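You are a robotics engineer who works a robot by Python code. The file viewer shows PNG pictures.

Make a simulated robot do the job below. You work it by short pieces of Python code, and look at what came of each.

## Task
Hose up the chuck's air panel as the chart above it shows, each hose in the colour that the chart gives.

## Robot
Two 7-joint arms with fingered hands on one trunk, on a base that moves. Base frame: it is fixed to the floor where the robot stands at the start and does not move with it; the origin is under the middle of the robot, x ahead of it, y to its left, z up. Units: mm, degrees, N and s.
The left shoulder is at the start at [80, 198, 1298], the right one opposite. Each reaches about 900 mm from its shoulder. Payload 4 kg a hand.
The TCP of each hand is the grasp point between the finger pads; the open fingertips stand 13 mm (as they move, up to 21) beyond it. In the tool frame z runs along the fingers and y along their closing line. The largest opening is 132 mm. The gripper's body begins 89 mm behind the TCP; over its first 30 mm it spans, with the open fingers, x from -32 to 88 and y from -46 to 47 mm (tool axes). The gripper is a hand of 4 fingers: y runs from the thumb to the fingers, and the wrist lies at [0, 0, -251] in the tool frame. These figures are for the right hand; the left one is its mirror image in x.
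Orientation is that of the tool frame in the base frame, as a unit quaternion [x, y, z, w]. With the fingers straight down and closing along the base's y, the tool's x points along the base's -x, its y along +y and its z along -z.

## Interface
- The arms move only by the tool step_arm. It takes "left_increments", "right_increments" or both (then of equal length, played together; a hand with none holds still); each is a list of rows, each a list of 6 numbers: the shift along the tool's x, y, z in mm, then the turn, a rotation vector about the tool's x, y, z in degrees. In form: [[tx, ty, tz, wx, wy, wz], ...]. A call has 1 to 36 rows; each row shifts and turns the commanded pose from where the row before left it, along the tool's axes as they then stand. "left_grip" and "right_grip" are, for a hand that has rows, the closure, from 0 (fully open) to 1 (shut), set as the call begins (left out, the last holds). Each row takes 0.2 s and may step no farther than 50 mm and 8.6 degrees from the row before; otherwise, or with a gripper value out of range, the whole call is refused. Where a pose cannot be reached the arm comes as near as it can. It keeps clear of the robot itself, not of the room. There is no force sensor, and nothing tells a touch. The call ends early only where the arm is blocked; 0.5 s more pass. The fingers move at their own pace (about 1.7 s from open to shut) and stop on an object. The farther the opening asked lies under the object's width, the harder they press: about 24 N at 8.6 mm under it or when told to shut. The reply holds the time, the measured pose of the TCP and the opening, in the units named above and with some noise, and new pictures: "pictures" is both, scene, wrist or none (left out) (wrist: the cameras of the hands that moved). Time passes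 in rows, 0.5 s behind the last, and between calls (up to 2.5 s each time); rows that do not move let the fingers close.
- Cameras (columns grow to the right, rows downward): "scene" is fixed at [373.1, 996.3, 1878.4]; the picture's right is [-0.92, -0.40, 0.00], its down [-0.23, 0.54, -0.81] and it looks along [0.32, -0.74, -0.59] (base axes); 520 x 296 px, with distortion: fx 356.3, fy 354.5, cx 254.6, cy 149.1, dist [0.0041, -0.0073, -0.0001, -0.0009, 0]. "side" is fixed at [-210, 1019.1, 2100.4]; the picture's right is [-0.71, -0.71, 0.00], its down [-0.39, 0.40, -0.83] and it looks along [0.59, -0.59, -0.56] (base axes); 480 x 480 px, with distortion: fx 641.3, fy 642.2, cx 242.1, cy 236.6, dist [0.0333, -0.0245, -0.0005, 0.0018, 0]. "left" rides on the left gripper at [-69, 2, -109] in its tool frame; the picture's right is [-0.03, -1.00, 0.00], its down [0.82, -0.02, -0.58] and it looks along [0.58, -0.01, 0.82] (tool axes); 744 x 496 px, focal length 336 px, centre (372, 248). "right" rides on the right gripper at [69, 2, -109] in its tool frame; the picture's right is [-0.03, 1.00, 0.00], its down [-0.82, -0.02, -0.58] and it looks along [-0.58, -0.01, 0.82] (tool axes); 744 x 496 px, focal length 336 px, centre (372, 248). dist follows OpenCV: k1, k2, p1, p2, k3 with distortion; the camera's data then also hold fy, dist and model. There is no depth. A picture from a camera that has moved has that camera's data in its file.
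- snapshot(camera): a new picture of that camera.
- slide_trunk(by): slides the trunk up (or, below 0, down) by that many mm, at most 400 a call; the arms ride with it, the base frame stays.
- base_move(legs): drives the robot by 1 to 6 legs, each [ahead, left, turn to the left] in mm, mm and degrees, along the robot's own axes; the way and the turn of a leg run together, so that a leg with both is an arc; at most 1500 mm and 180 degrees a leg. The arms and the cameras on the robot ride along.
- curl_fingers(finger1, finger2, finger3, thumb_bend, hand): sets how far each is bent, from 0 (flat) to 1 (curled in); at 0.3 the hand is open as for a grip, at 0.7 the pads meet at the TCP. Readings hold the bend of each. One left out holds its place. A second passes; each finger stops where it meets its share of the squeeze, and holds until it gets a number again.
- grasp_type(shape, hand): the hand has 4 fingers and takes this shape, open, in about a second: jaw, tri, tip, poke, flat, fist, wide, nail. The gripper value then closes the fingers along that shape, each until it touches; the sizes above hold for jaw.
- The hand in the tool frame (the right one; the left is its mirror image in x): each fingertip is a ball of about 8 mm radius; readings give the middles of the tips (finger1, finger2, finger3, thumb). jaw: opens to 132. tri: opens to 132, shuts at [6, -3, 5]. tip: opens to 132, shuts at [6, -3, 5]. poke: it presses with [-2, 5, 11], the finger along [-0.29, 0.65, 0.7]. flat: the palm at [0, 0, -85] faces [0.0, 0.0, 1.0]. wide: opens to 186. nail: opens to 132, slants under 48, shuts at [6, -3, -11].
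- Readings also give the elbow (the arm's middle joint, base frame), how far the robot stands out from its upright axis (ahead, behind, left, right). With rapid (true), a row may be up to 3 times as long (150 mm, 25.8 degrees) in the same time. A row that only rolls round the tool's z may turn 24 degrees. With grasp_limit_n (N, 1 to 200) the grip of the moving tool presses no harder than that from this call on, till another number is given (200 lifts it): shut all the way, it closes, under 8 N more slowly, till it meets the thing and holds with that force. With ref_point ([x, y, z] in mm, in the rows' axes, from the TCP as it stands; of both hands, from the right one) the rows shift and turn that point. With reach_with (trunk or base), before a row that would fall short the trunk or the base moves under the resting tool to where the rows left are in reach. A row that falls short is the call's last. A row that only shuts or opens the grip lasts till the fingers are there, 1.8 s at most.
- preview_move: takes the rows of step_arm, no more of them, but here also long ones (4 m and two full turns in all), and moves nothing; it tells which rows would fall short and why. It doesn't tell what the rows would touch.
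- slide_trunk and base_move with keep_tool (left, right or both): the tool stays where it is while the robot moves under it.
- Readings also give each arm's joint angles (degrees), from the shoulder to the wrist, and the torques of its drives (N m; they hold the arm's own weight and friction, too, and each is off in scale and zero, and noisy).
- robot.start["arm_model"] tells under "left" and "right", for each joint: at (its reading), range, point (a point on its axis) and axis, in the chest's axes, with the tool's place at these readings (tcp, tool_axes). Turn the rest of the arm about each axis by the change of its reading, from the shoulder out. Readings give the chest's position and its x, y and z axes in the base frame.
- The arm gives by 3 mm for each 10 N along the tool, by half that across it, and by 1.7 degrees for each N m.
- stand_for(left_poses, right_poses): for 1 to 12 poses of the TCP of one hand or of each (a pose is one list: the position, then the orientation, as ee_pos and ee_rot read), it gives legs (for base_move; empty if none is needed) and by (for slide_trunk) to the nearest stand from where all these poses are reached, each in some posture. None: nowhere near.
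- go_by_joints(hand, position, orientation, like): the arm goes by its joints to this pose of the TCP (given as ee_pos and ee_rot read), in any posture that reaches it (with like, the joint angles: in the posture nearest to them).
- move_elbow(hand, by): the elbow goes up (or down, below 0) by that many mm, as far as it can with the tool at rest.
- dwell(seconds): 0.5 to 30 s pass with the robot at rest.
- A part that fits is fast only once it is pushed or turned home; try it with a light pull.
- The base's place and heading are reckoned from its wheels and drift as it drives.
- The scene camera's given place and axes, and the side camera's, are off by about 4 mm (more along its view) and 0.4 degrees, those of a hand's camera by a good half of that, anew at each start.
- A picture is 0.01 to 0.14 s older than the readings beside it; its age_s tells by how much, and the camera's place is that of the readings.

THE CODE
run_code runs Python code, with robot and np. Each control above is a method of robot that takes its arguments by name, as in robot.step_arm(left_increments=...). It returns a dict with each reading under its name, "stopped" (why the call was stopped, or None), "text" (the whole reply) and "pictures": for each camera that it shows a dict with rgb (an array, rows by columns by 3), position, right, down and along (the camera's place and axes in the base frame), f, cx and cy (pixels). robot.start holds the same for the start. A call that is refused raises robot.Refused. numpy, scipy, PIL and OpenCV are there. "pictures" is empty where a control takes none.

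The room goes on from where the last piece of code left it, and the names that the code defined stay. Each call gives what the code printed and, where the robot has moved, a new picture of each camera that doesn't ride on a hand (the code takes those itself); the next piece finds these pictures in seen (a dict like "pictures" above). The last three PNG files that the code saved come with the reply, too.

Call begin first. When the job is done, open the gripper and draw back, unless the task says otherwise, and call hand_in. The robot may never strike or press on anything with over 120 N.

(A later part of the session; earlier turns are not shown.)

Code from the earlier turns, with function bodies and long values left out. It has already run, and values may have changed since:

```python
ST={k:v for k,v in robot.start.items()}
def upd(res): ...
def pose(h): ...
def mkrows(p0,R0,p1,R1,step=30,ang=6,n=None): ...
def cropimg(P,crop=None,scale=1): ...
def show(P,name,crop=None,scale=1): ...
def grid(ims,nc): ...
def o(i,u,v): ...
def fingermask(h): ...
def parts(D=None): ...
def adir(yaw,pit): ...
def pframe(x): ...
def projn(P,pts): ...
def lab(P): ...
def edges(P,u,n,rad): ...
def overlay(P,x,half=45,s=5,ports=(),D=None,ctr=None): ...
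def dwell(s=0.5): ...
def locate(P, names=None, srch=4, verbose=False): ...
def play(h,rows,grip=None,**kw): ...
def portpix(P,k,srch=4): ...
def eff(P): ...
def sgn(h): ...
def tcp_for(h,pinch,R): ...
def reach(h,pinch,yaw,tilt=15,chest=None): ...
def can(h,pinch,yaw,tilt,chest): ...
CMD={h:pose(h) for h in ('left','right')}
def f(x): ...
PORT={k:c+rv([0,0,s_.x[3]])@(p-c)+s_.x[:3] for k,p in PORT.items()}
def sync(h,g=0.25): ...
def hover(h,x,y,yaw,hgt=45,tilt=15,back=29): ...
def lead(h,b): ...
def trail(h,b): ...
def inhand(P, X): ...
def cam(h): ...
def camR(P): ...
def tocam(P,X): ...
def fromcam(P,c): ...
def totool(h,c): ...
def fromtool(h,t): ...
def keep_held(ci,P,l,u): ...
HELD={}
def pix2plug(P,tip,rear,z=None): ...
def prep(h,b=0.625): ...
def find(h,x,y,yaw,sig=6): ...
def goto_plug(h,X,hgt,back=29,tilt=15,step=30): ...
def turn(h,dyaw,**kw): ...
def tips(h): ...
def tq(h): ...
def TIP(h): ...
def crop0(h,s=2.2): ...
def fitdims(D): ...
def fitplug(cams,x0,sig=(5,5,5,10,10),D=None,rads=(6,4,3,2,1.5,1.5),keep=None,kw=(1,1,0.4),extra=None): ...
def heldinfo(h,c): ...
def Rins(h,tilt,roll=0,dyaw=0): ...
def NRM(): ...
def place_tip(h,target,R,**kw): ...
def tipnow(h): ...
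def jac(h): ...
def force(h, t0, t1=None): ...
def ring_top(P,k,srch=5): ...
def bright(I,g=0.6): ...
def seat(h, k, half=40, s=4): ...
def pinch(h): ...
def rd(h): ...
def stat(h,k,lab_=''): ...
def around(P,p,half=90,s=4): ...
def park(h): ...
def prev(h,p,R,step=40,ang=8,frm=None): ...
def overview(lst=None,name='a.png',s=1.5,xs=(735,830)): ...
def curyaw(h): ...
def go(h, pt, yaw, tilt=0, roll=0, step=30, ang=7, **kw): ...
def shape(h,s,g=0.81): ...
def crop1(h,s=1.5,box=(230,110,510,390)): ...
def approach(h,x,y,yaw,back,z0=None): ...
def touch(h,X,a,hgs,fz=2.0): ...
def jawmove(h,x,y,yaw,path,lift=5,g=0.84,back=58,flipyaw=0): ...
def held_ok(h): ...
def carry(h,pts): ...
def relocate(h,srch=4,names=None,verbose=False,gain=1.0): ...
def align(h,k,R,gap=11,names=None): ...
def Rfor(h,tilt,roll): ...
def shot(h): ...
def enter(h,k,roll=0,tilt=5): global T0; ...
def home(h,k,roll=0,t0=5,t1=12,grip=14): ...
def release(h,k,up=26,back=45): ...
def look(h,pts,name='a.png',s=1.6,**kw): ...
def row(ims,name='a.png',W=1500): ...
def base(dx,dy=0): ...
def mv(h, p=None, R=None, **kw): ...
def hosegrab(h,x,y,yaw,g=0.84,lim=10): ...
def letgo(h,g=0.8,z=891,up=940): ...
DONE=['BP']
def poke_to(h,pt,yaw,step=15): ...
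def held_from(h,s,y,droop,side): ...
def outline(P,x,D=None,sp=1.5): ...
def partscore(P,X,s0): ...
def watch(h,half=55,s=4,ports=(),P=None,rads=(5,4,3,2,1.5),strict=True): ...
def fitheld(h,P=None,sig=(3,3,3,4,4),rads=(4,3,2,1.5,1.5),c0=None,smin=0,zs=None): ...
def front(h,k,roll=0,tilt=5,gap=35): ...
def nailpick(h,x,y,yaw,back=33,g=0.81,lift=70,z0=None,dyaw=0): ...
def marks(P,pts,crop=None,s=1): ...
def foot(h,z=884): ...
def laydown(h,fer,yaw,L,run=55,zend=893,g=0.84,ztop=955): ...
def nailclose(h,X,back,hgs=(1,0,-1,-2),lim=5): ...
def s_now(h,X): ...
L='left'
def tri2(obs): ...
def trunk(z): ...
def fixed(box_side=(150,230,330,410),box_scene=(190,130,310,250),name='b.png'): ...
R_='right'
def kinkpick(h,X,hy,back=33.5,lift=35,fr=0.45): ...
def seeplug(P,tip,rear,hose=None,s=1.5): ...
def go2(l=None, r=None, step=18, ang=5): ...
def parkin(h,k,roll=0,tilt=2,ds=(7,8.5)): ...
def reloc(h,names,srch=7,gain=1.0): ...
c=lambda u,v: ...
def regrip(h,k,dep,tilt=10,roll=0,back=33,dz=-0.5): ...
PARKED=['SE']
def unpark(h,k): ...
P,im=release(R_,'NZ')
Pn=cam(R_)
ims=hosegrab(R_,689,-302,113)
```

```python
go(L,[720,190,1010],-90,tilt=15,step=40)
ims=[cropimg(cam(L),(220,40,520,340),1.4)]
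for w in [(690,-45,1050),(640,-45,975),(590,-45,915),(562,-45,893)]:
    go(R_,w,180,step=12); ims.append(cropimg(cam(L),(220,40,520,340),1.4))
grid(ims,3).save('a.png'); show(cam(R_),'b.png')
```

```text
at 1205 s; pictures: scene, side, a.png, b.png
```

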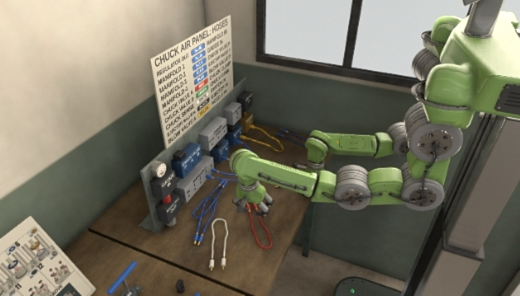

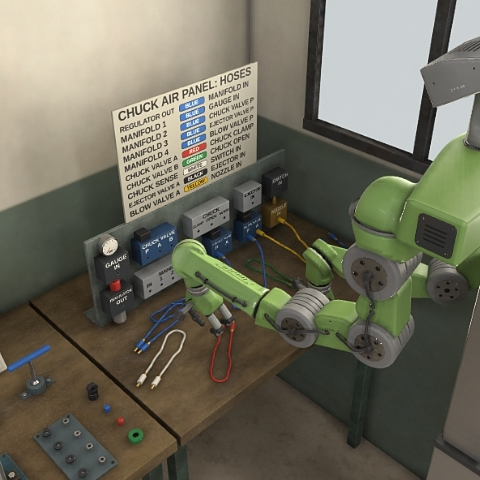

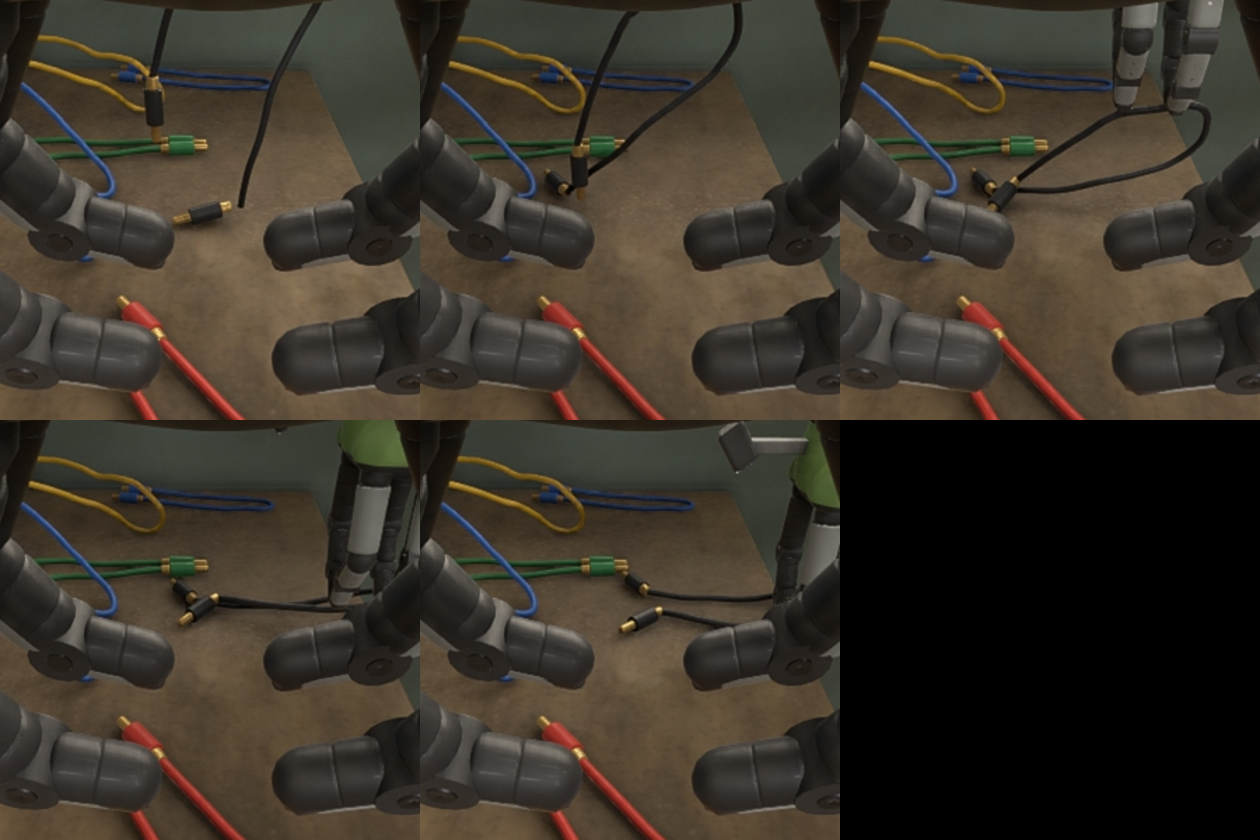

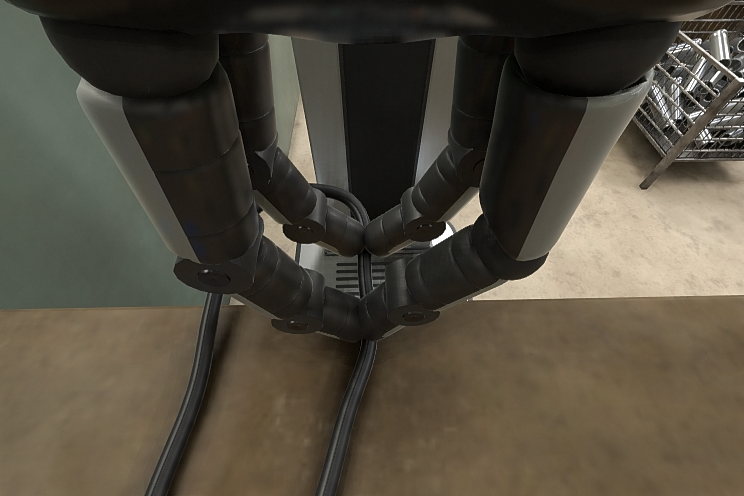

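```python
go(R_,[562,-45,888],180,step=5); play(R_,[[0]*6],grip=0.8,grasp_limit_n=20); go(R_,[572,-45,950],180,step=12)
go(L,[740,230,1010],0,step=40)
go(R_,[680,-70,1000],0,step=30,ang=8); trunk(1370)
cams=look(R_,[(690,-70,990),(700,-60,950)],name='a.png',s=3.5,x0=580,x1=830,y0=-220,y1=100); show(cams[1],'b.png',scale=1.5)
```

```text
right at [579.2 -44.6 896.8] err [-0.8  0.4  3.8] [-0.11 -0.46  0.11] w 0.0 q [ -28.  -28.   59.   65.  140.  118. -102.]
chest [192.9, -9.4, 1371.3]
right at [672.2 -66.7 993.6] err [ 0.2  3.3 -1.4] [0.11 0.   0.11] w 130.9 q [-19.  -7.  58.  65. 112. 157.  41.]
at 1225 s; pictures: scene, side, a.png, b.png
```

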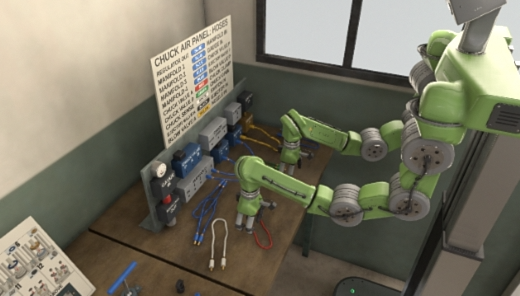

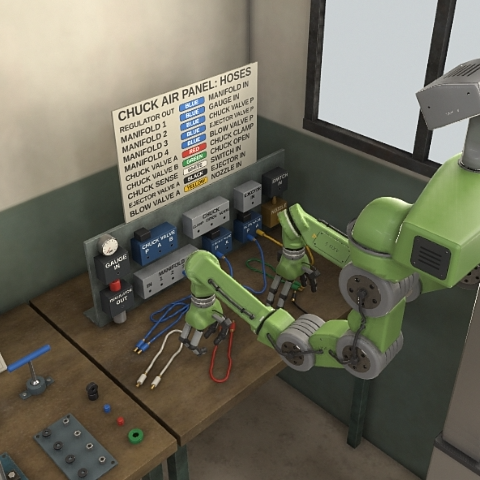

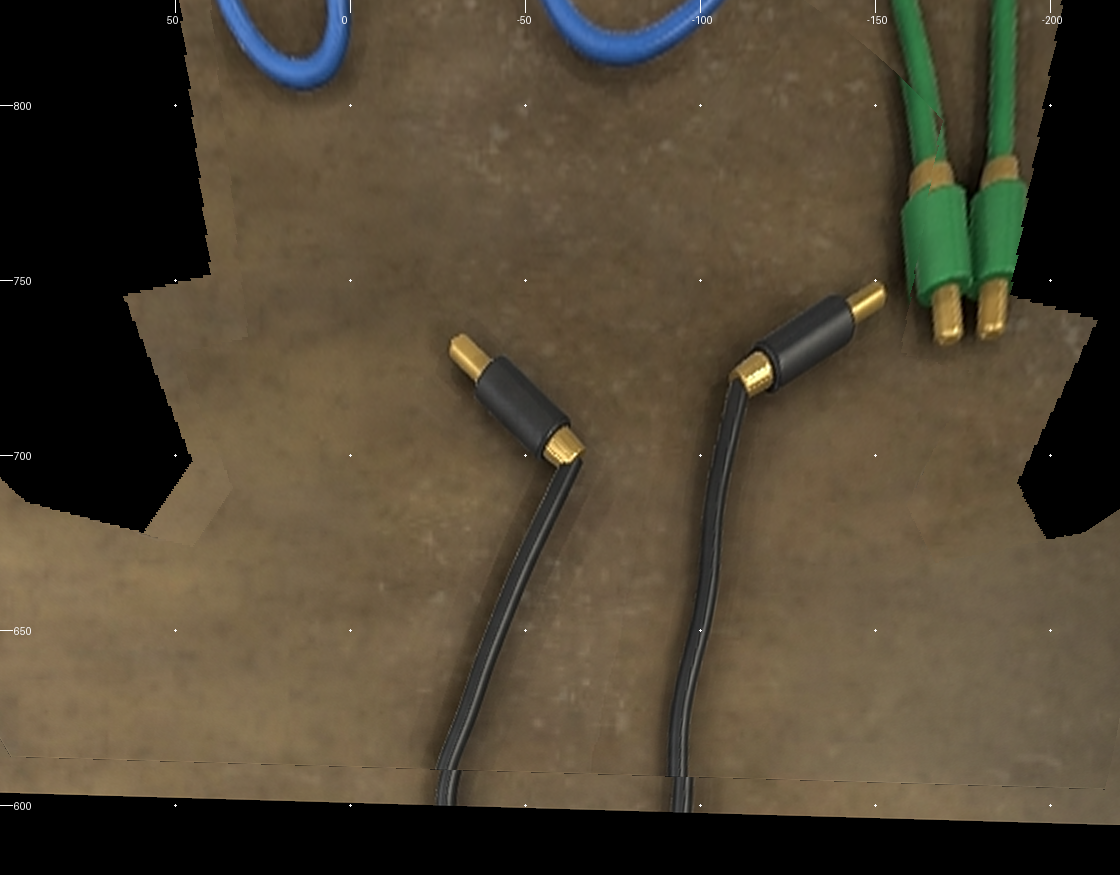

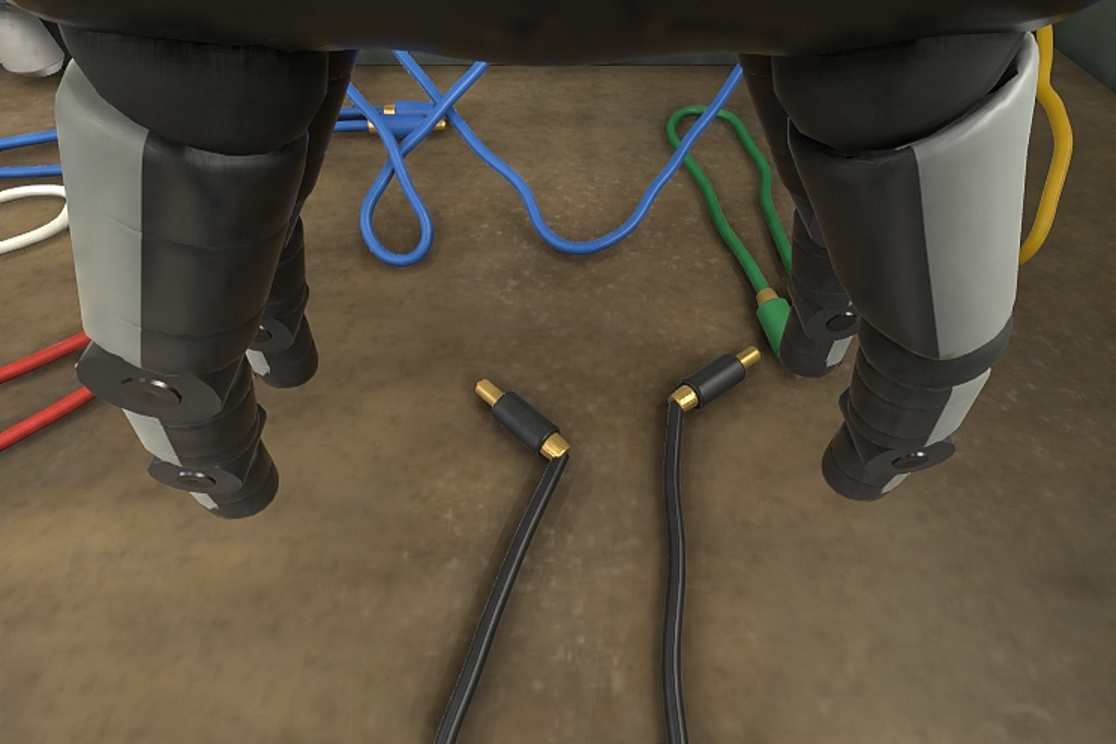

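```python
P=cams[1]; Xr,hr=seeplug(P,(757,351),(676,402),(676,480)); Xl,hl=seeplug(P,(481,384),(562,454),(530,530))
go(R_,[705,-90,975],0); shape(R_,'nail',0.69); go(R_,[730,-118,935],-30,step=20)
ims=kinkpick(R_,Xr,hr,back=34.5); row(ims)
```

```text
plug [ 746.08 -150.65  887.    -56.71    0.05] q 0.67 hose -7.928810414049987
plug [731.59 -30.51 887.    45.38   0.04] q 0.68 hose -24.644045586199475
plug [ 745.77 -149.27  887.    -56.97    0.12] q 0.57 kink -49 yaw -30
down at -1 [np.float64(0.6), np.float64(-2.4), np.float64(-3.9)]
held q 0.89 s 34.2 y 0.0 z -9.6 droop -1.0 side 1.8
held q 0.88 s 34.2 y -0.0 z -9.4 droop -1.1 side 1.8
[  7.1  12.8 -12.5 -10.6]
at 1238 s; pictures: scene, side, c.png, a.png
```

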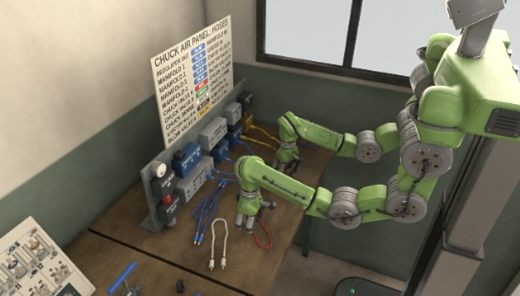

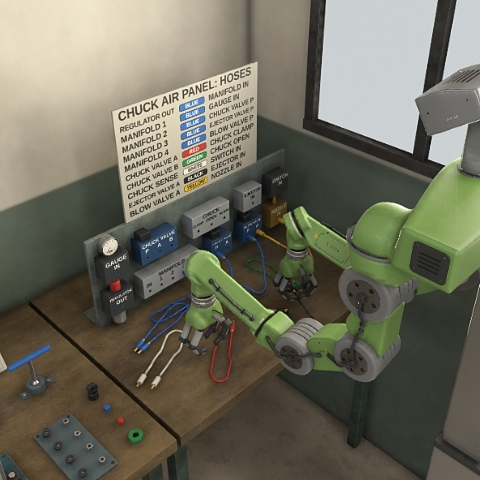

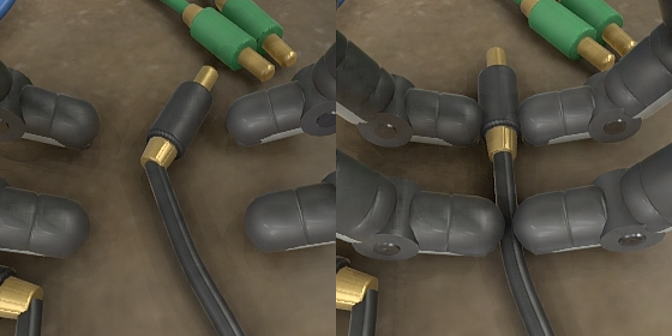

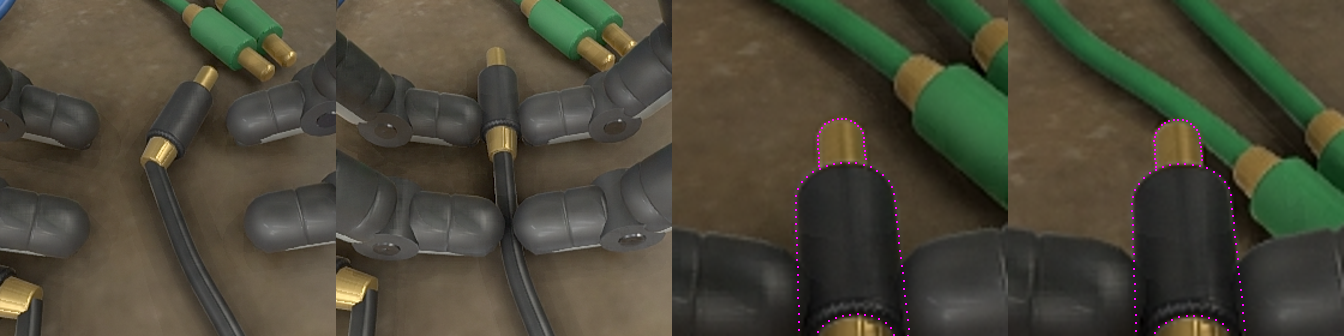

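```python
go(R_,[725,-215,925],-25,roll=20,step=12,ang=5); held_ok(R_)
go(L,[715,60,1000],20,step=40); shape(L,'nail',0.69)
go(L,[705,-40,945],20,step=25,ang=8); P=cam(L); show(P,'a.png',scale=1.5)
```

```text
at 1245 s; pictures: scene, side, a.png
```

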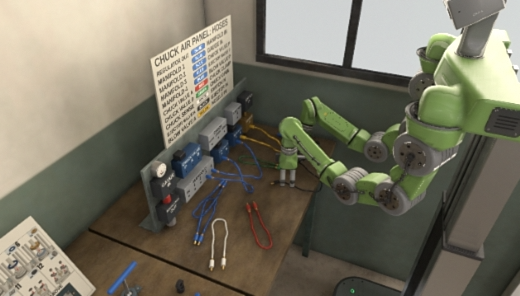

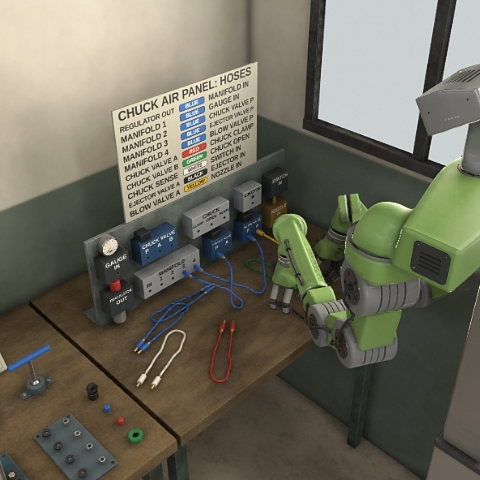

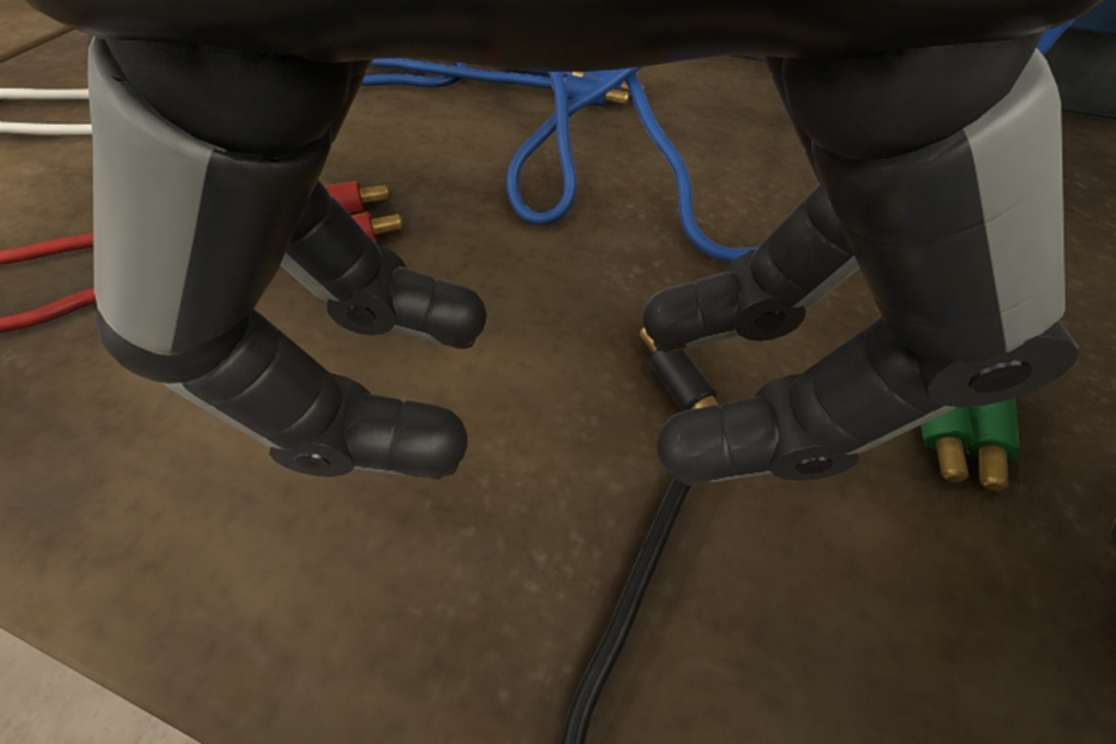

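```python
go(R_,[725,-228,930],-22,roll=35,step=10,ang=5); held_ok(R_)
go(L,[715,-85,945],15,step=20); P=cam(L); show(P,'a.png',scale=1.5)
```

```text
right at [ 709.1 -215.4  918.7] err [-1.47  0.27 -2.7 ] [-2.27  0.92 -0.22] w 5.3 q [ 19.   3.  22.  87. 164. 135.  54.]
at 1247 s; pictures: scene, side, a.png
```

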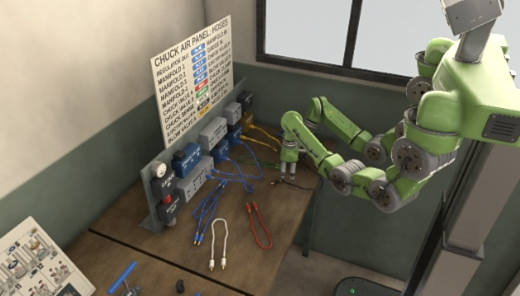

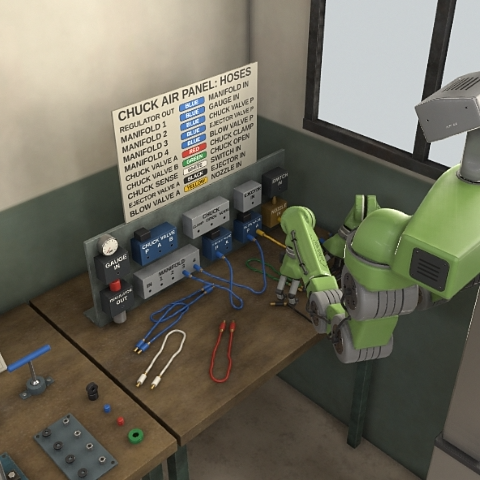

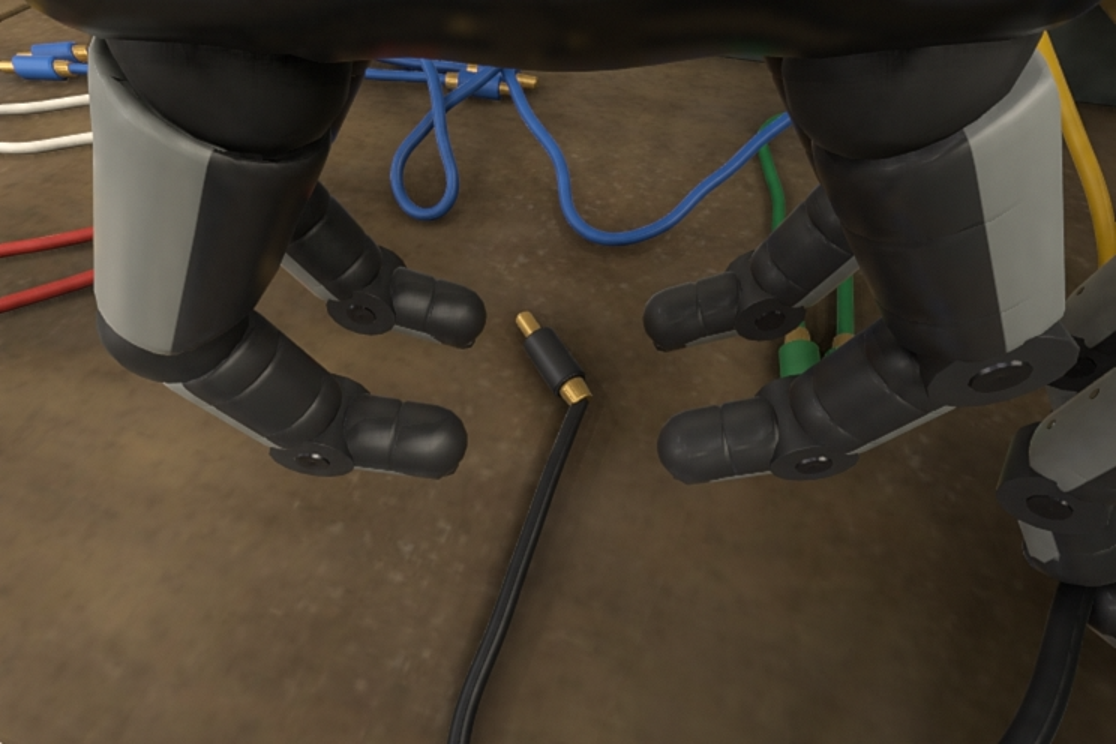

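```python
X,hy=seeplug(P,(522,316),(581,399),(535,520))
ims=kinkpick(L,X,hy,back=34.5); row(ims)
go2((740,-30,1020,5),(740,-230,1020,-10)); held_ok(L); held_ok(R_); row([watch(L,56,3),watch(R_,56,3)],'b.png')
```

```text
plug [759.2  -54.8  887.    45.62   0.05] q 0.59 hose -4.183584558974526
plug [757.54 -55.46 887.    45.94   0.13] q 0.55 kink 50 yaw 18
down at 0 [np.float64(-2.5), np.float64(-3.4)]
held q 0.86 s 33.7 y -0.9 z -9.3 droop 0.6 side -4.1
held q 0.81 s 33.8 y -0.8 z -9.2 droop 0.7 side -4.2
[  5.9  13.1 -12.9 -11. ]
held q 0.86 s 33.9 y -1.0 z -9.1 droop 1.2 side -3.1
held q 0.87 s 34.1 y -0.2 z -8.7 droop -0.6 side 2.5
at 1258 s; pictures: scene, side, c.png, a.png, b.png
```

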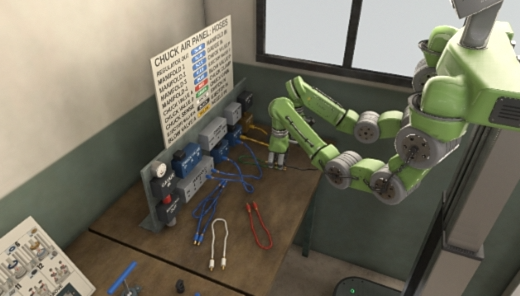

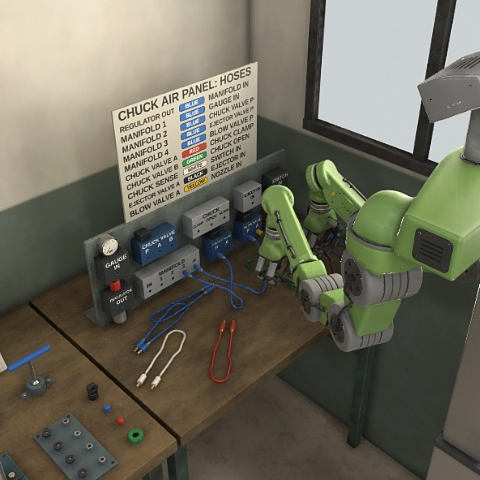

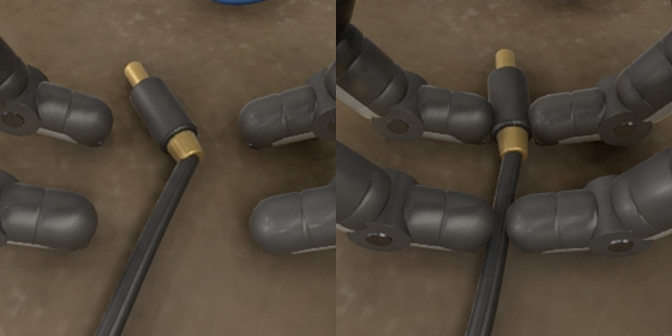

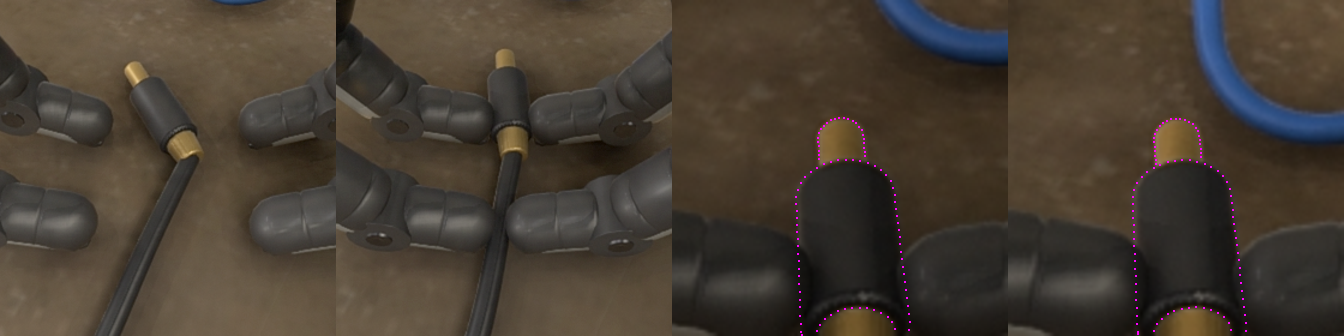

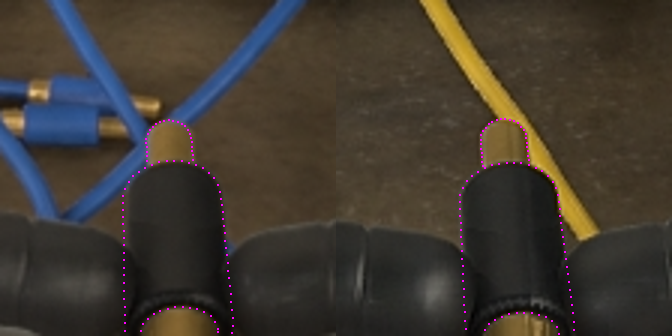

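```python
go2((755,-40,1040,0,5),(755,-270,1060,0,5)); base(122,-55); held_ok(L); held_ok(R_); print(pinch(L),pinch(R_),ST['right_elbow'],[ (k,ST[k]) for k in ST if 'stand' in k or 'out' in k])
go2((880,-103,1010,0,5,18),(870,-345,1060,0,5,10)); print(ST['right_elbow'],ST['left_joint angles'])
for tl in (5,12):
    R=Rins(L,tl,18); p=tcp_for(L,PORT['EA']-12*NRM(),R)
    print(robot.preview_move(left_increments=mkrows(*CMD[L],p,R,30,6))['text'][:200])
row([watch(L,56,3),watch(R_,56,3)],'a.png'); row([cropimg(cam(L),None,1),cropimg(cam(R_),None,1)],'b.png')
```

```text
base [313.8, -65.9, 0.1] chest [316.6, -67.4, 1397.4]
[ 878.66  -95.56 1039.92] [ 878.21 -323.15 1060.01] [562.7, -284.6, 1179.7] [('stands out', [580.0, 275.0, 289.0, 323.0]), ('left hand out of reach, approached as far as the arm can', "row 2 (row 2: the arm would meet the robot's body; short by 20.0 mm and 0.0 degrees)"), ("left joints allow a turn about the tool's z of", [250.0, -130.0]), ("right joints allow a turn about the tool's z of", [160.0, -210.0]), ('right hand out of reach, approached as far as the arm can', 'row 1')]
[555.9, -308.7, 1172.5] [-34.9, 26.1, 34.0, 45.2, 105.1, 142.8, 62.2]
left hand would fall short: row 4 (row 4: the arm is stretched; short by 7.0 mm and 0.0 degrees; the last pose is in reach with the trunk moved by -50.0 mm; with reach_with the robot looks for a place
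every row is in reach
left fingertips at the last pose, as now bent (base frame): [[937.0, -103.0, 946.0], [972.0, -112.0, 952.0], [972.0, -88.0, 960.0], [936.0, -87.0, 951.0]]
held q 0.89 s 33.8 y -1.0 z -9.2 droop 0.9 side -2.1
held q 0.85 s 34.1 y -0.2 z -8.8 droop 0.1 side 2.8
at 1266 s; pictures: scene, side, a.png, b.png
```

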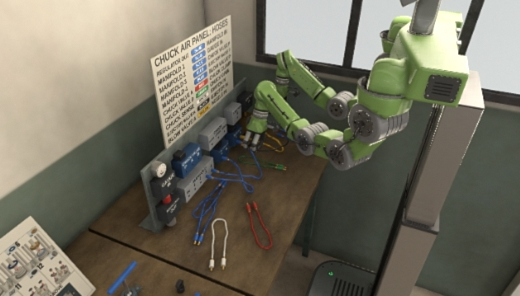

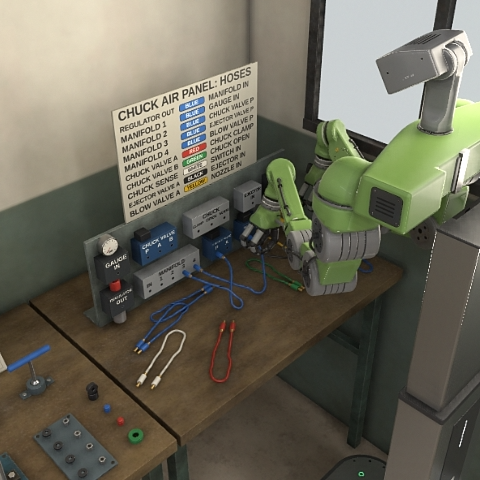

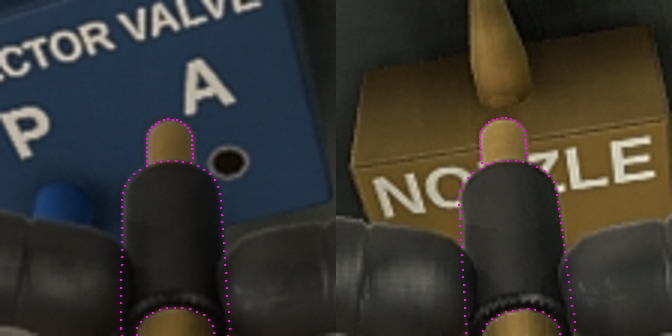

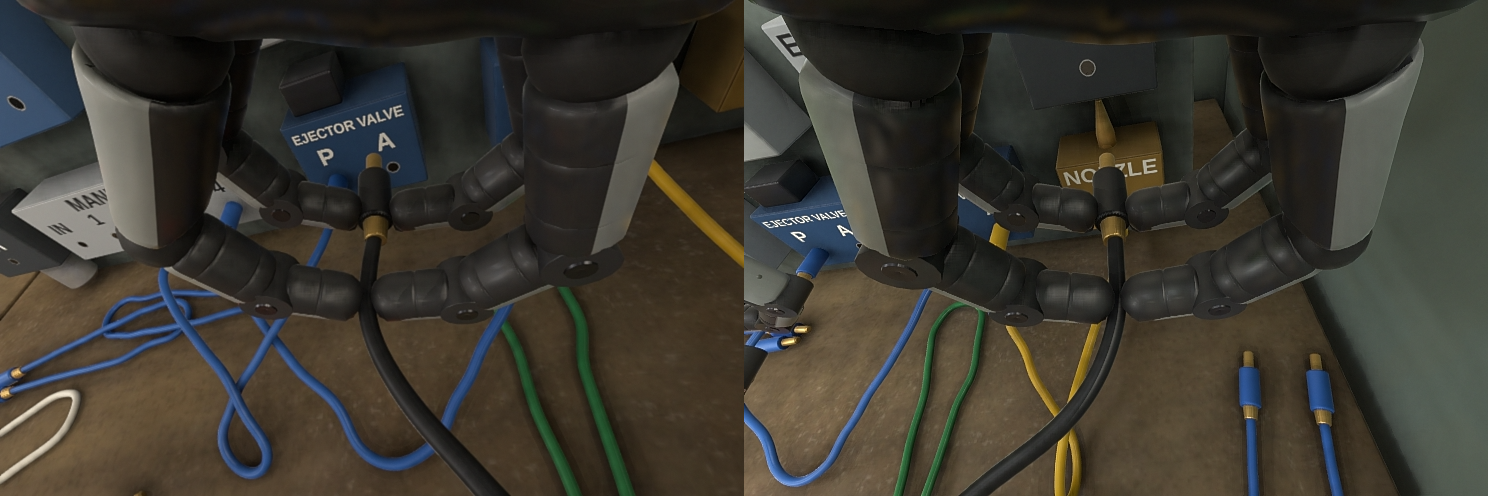

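```python
def trunkkeep(z):
    d=min(z,1425)-ST['chest position'][2]; a={k:pose(k)[0] for k in CMD}; res=upd(robot.slide_trunk(by=float(d),keep_tool='both'))
    for k in CMD: print(k,pose(k)[0]-a[k]); sync(k,0.6)
    print('chest',ST['chest position'],res.get('stopped'))
trunkkeep(1345); held_ok(L); held_ok(R_)
im=front(L,'EA',roll=18,tilt=5); ims=enter(L,'EA',roll=18,tilt=5); row([im]+ims); show(cam(L),'b.png')
```

```text
left [0.1 2.3 0.3]
right [0.4 0.6 2.3]
chest [317.8, -68.0, 1387.4] None
ports 3 shift [-1.91 -3.36 -0.43]
held q 0.82 s 33.8 y -1.0 z -9.0 droop 0.9 side -1.4
left at [914.3 -91.9 944. ] err [1.06 4.75 2.13] [-0.18 -0.13 -0.12] w 5.8 q [-32.  42.  12.  42. 119. 123.  74.]
left at [919.9 -94.7 943. ] err [2.66 1.98 1.13] [-0.18 -0.13 -0.12] w 5.8 q [-31.  44.  11.  40. 120. 121.  75.]
align EA [([0.6, -0.0, 0.8], 2), ([0.8, -1.2, -0.0], 2), ([-0.2, -0.7, -0.1], 2)]
held q 0.83 s 33.7 y -1.0 z -9.1 droop 1.3 side -1.3
tip moved in hand [-0.17  0.07  0.1 ]
left at [932.1 -93.8 942.9] err [2.71 3.06 0.9 ] [-0.3   0.08 -0.1 ] w 5.8 q [-31.  49.   7.  36. 123. 117.  77.]
cmd 2 depth 2.5 F [ 0.39 -0.77 -0.11]
cmd 5 depth 4.9 F [ 1.93 -0.86 -0.86]
at 1275 s; pictures: scene, side, a.png, b.png
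```

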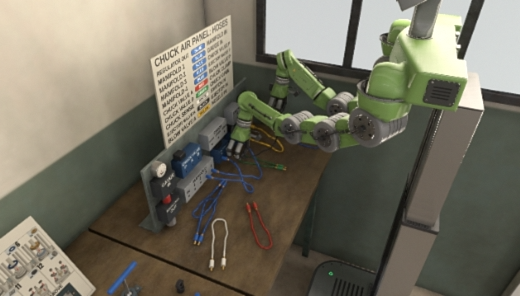

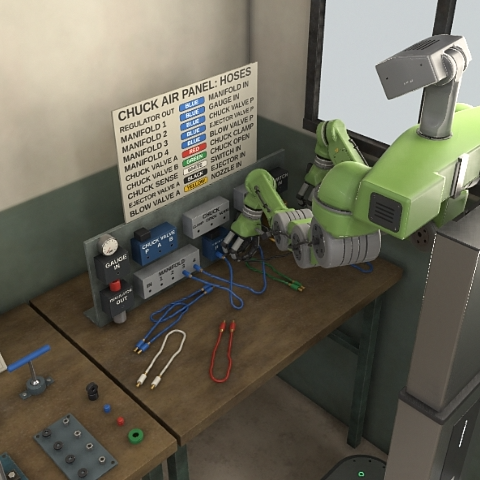

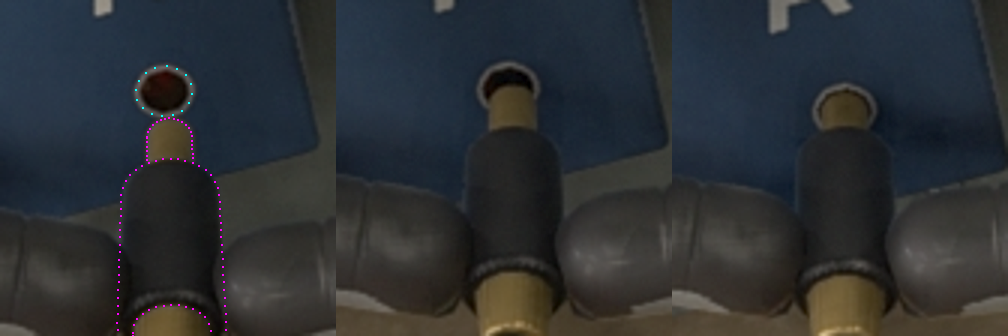

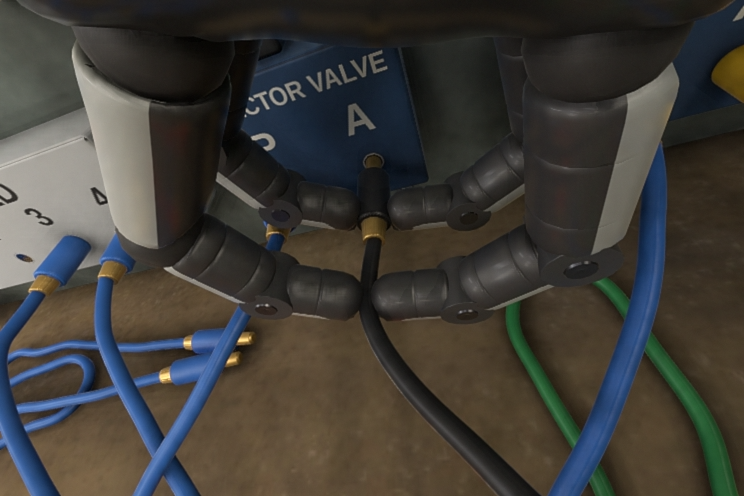

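```python
ims=home(L,'EA',roll=18); row(ims); print(tips(L)[:,1],ST['left_joint angles'])
```

```text
push ['7:6.7/2N', '9:7.6/3N', '11:10.0/5N', '13:11.7/7N', '15:11.0/8N', '17:12.4/9N', '19:15.8/7N', '21:17.4/8N', '23:17.9/11N', '25:18.6/14N']
pull ['15:17.6/1N', '11:15.0/-5N', '13.5:15.0/-2N']
[  6.1  11.  -12.8 -11. ] [-31.2, 44.0, 8.4, 42.2, 122.0, 112.1, 79.6]
at 1284 s; pictures: scene, side, a.png
```

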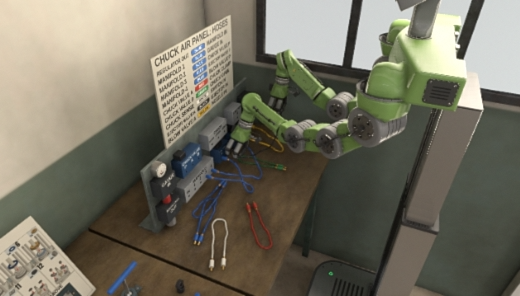

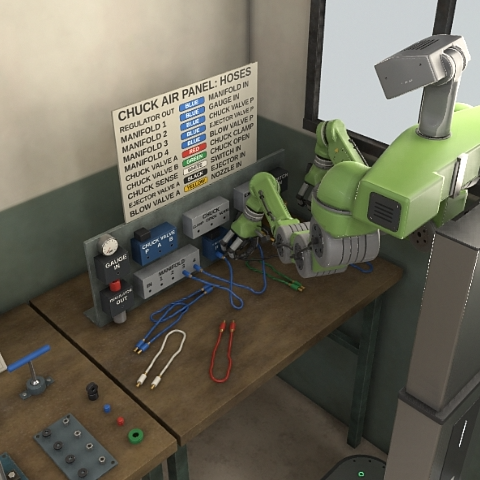

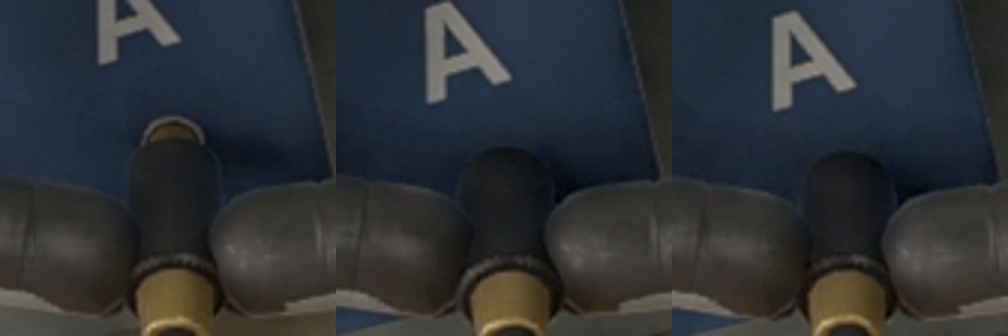

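```python
P,im=release(L,'EA'); go(L,[880,-60,1040],0,tilt=5,step=20); go(L,[850,150,1050],0,tilt=8,step=35)
carry(R_,[(890,-214,1070,0,3)])
im2=front(R_,'EJ',tilt=2); ims=enter(R_,'EJ',tilt=2); row([im,im2]+ims); show(cam(R_),'b.png')
```

```text
left at [ 892.9 -100.5  979.8] err [0.3  3.89 1.23] [-0.35 -0.38 -0.02] w 24.9 q [-35.  28.  23.  55. 110. 132.  67.]
EA seated depth 13.7 q 0.36 ports 3
left at [ 833.5  154.3 1038.8] err [-0.14  4.3   1.7 ] [-0.45  0.09 -0.15] w 24.9 q [  3.  -9.  60.  72. 117. 153.  23.]
ports 0 shift [0. 0. 0.]
held q 0.89 s 33.7 y -0.1 z -9.0 droop -0.4 side 2.5
align EJ [([0.0, 0.0, 0.0], 0), ([0.0, 0.0, 0.0], 0), ([0.0, 0.0, 0.0], 0)]
held q 0.87 s 33.1 y -0.1 z -9.6 droop 0.2 side 2.3
tip moved in hand [ 0.6  -0.09 -0.26]
cmd 2 depth 1.5 F [ 1.13  0.23 -1.22]
cmd 5 depth 1.2 F [ 5.72 -0.02 -0.71]
at 1300 s; pictures: scene, side, a.png, b.png
```

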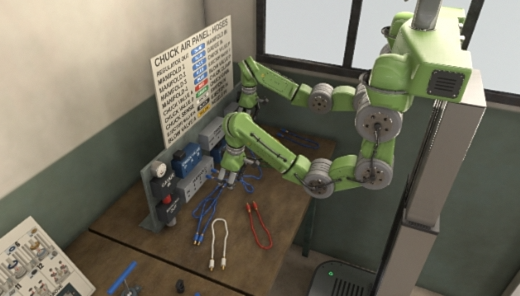

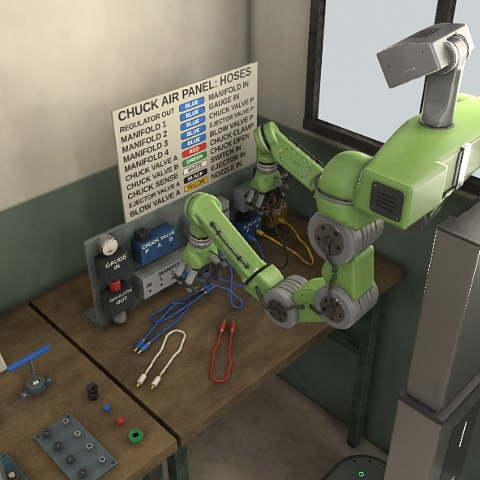

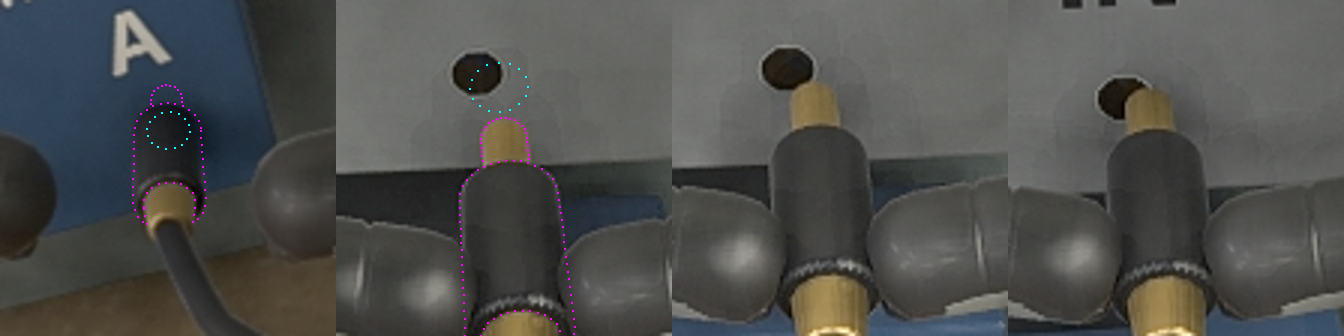

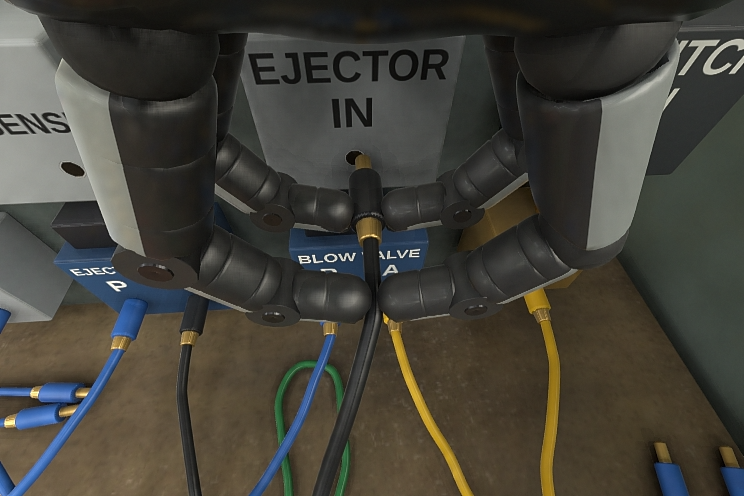

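```python
mv(R_,CMD[R_][0]-20*NRM(),step=5,tol=9); held_ok(R_)
def front(h,k,roll=0,tilt=5,gap=35):
    free=[n for n in PORT if n not in DONE and n not in PARKED]
    place_tip(h,PORT[k]-gap*NRM(),Rfor(h,tilt,roll),step=15,ang=5,tol=6); sync(h,0.3); held_ok(h)
    P=relocate(h,srch=7,names=free)
    if P['nports']==0: P=relocate(h,srch=13,names=[k])
    print('ports',P['nports'],'shift',P['shift'])
    if P['nports']==0: show(P,'b.png'); raise RuntimeError('no port seen')
    watch(h,P=P)
    P=align(h,k,Rfor(h,tilt,roll),names=free); t0=totool(h,HELD[h])[0]; im=bright(watch(h,56,3,P=P,ports=[k]),0.8); d=totool(h,HELD[h])[0]-t0; print('tip moved in hand',d)
    if P['nports']==0: im.save('b.png'); raise RuntimeError('no port seen')
    return im
def align(h,k,R,gap=11,names=None):
    out=[]
    for g,gn in ((gap+8,0.6),(gap+4,0.45),(gap,0.4)):
        tg=PORT[k]-g*NRM(); place_tip(h,tg,R,step=8,tol=8); P=relocate(h,srch=5,names=names,gain=gn); out.append((np.round(P['tip']-tg,1).tolist(),P['nports']))
    print('align',k,out); return P
im2=front(R_,'EJ',tilt=2); ims=enter(R_,'EJ',tilt=2); row([im2]+ims)
```

```text
ports 1 shift [-1.49 -4.3  -1.28]
held q 0.94 s 33.8 y -0.1 z -8.8 droop -0.3 side 2.4
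align EJ [([-0.2, 1.3, -0.4], 1), ([0.0, -0.3, 0.0], 1), ([-0.6, 0.0, -0.7], 1)]
held q 0.89 s 33.2 y -0.1 z -9.3 droop 0.1 side 2.2
tip moved in hand [ 0.6  -0.14 -0.26]
right at [ 929.8 -209.9 1061.6] err [1.51 2.65 2.94] [-0.29 -0.06 -0.2 ] w 5.1 q [ -6.  22.  46.  46. 121. 146.  40.]
cmd 2 depth 3.4 F [-0.94 -0.34  0.26]
cmd 5 depth 5.5 F [ 2.58 -0.35  0.78]
at 1307 s; pictures: scene, side, a.png
```

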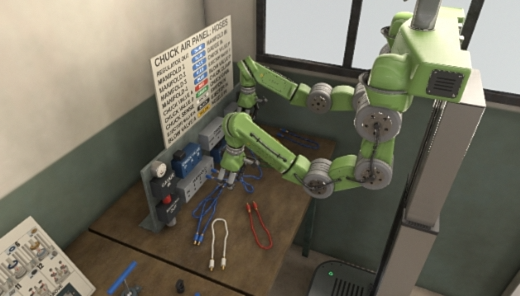

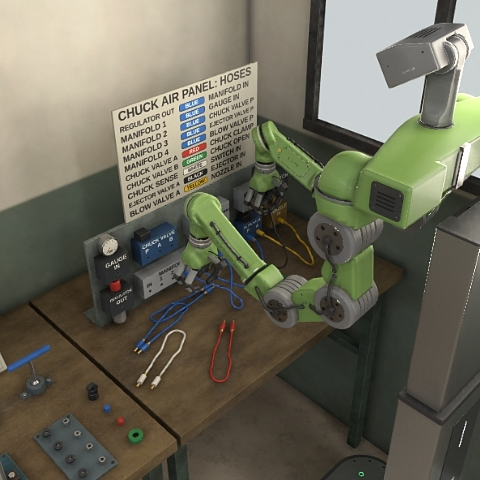

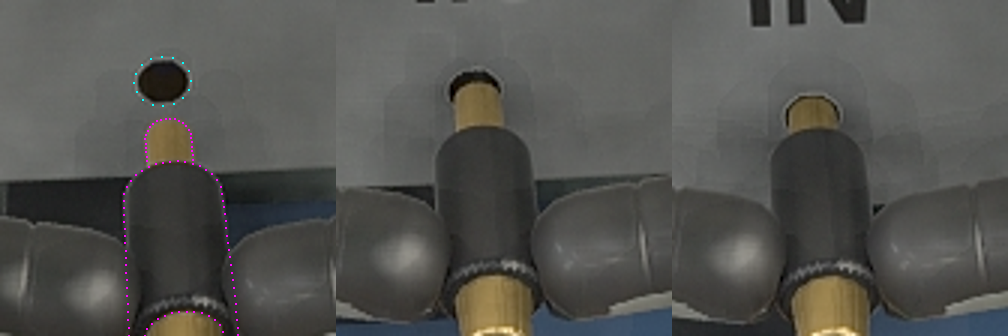

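```python
ims=home(R_,'EJ',t0=2,t1=4); row(ims)
```

```text
push ['7:7.6/5N', '9:9.0/4N', '11:9.6/5N', '13:12.1/9N', '15:13.1/13N', '17:15.9/9N', '19:17.9/11N']
pull ['15:17.4/2N', '11:15.3/-8N', '13.5:15.3/-4N']
at 1313 s; pictures: scene, side, a.png
```

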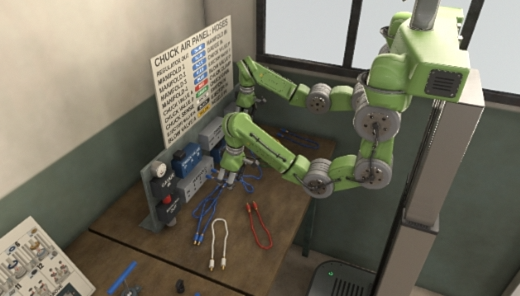

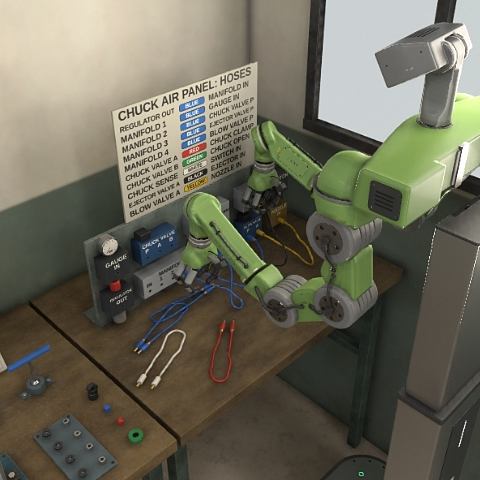

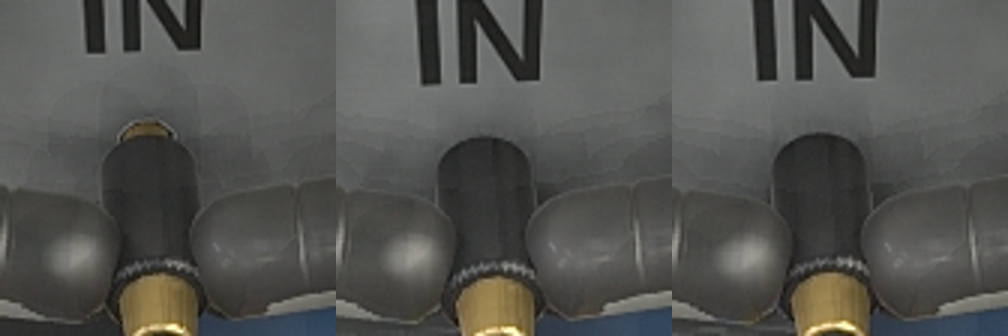

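```python
P,im=release(R_,'EJ'); trunk(1425); Pn=cam(R_); print(pinch(R_),pinch(L))
base(-125,50); Pm=cam(R_); row([im,cropimg(Pn,None,1),cropimg(Pm,None,1)],'b.png',W=1900); print(pinch(R_),pinch(L))
go(R_,[720,-170,1090],0,step=25); Pk=cam(R_); show(Pk,'a.png',scale=1.5)
```

```text
right at [ 940.8 -208.4 1088.2] err [1.48 4.19 3.1 ] [-0.26  0.11  0.25] w 23.2 q [ -6.  24.  48.  45. 119. 148.  38.]
right at [ 896.3 -208.  1100.7] err [1.98 4.2  3.6 ] [-0.26 -0.12  0.13] w 23.2 q [ -6.  10.  63.  47. 112. 157.  31.]
EJ seated depth 13.8 q 0.43 ports 0
chest [318.1, -65.6, 1423.7]
[ 914.11 -210.01 1127.46] [ 850.24  152.49 1064.97]
base [185.3, -14.4, 0.3] chest [187.1, -15.4, 1423.3]
[ 781.88 -159.28 1127.6 ] [ 719.17  203.83 1066.34]
right at [ 706.2 -171.9 1079.3] err [ 4.2 -1.9 -0.2] [ 0.23 -0.23 -0.11] w 23.2 q [ -5.  -9.  78.  46. 116. 153.  32.]
at 1320 s; pictures: scene, side, b.png, a.png
```

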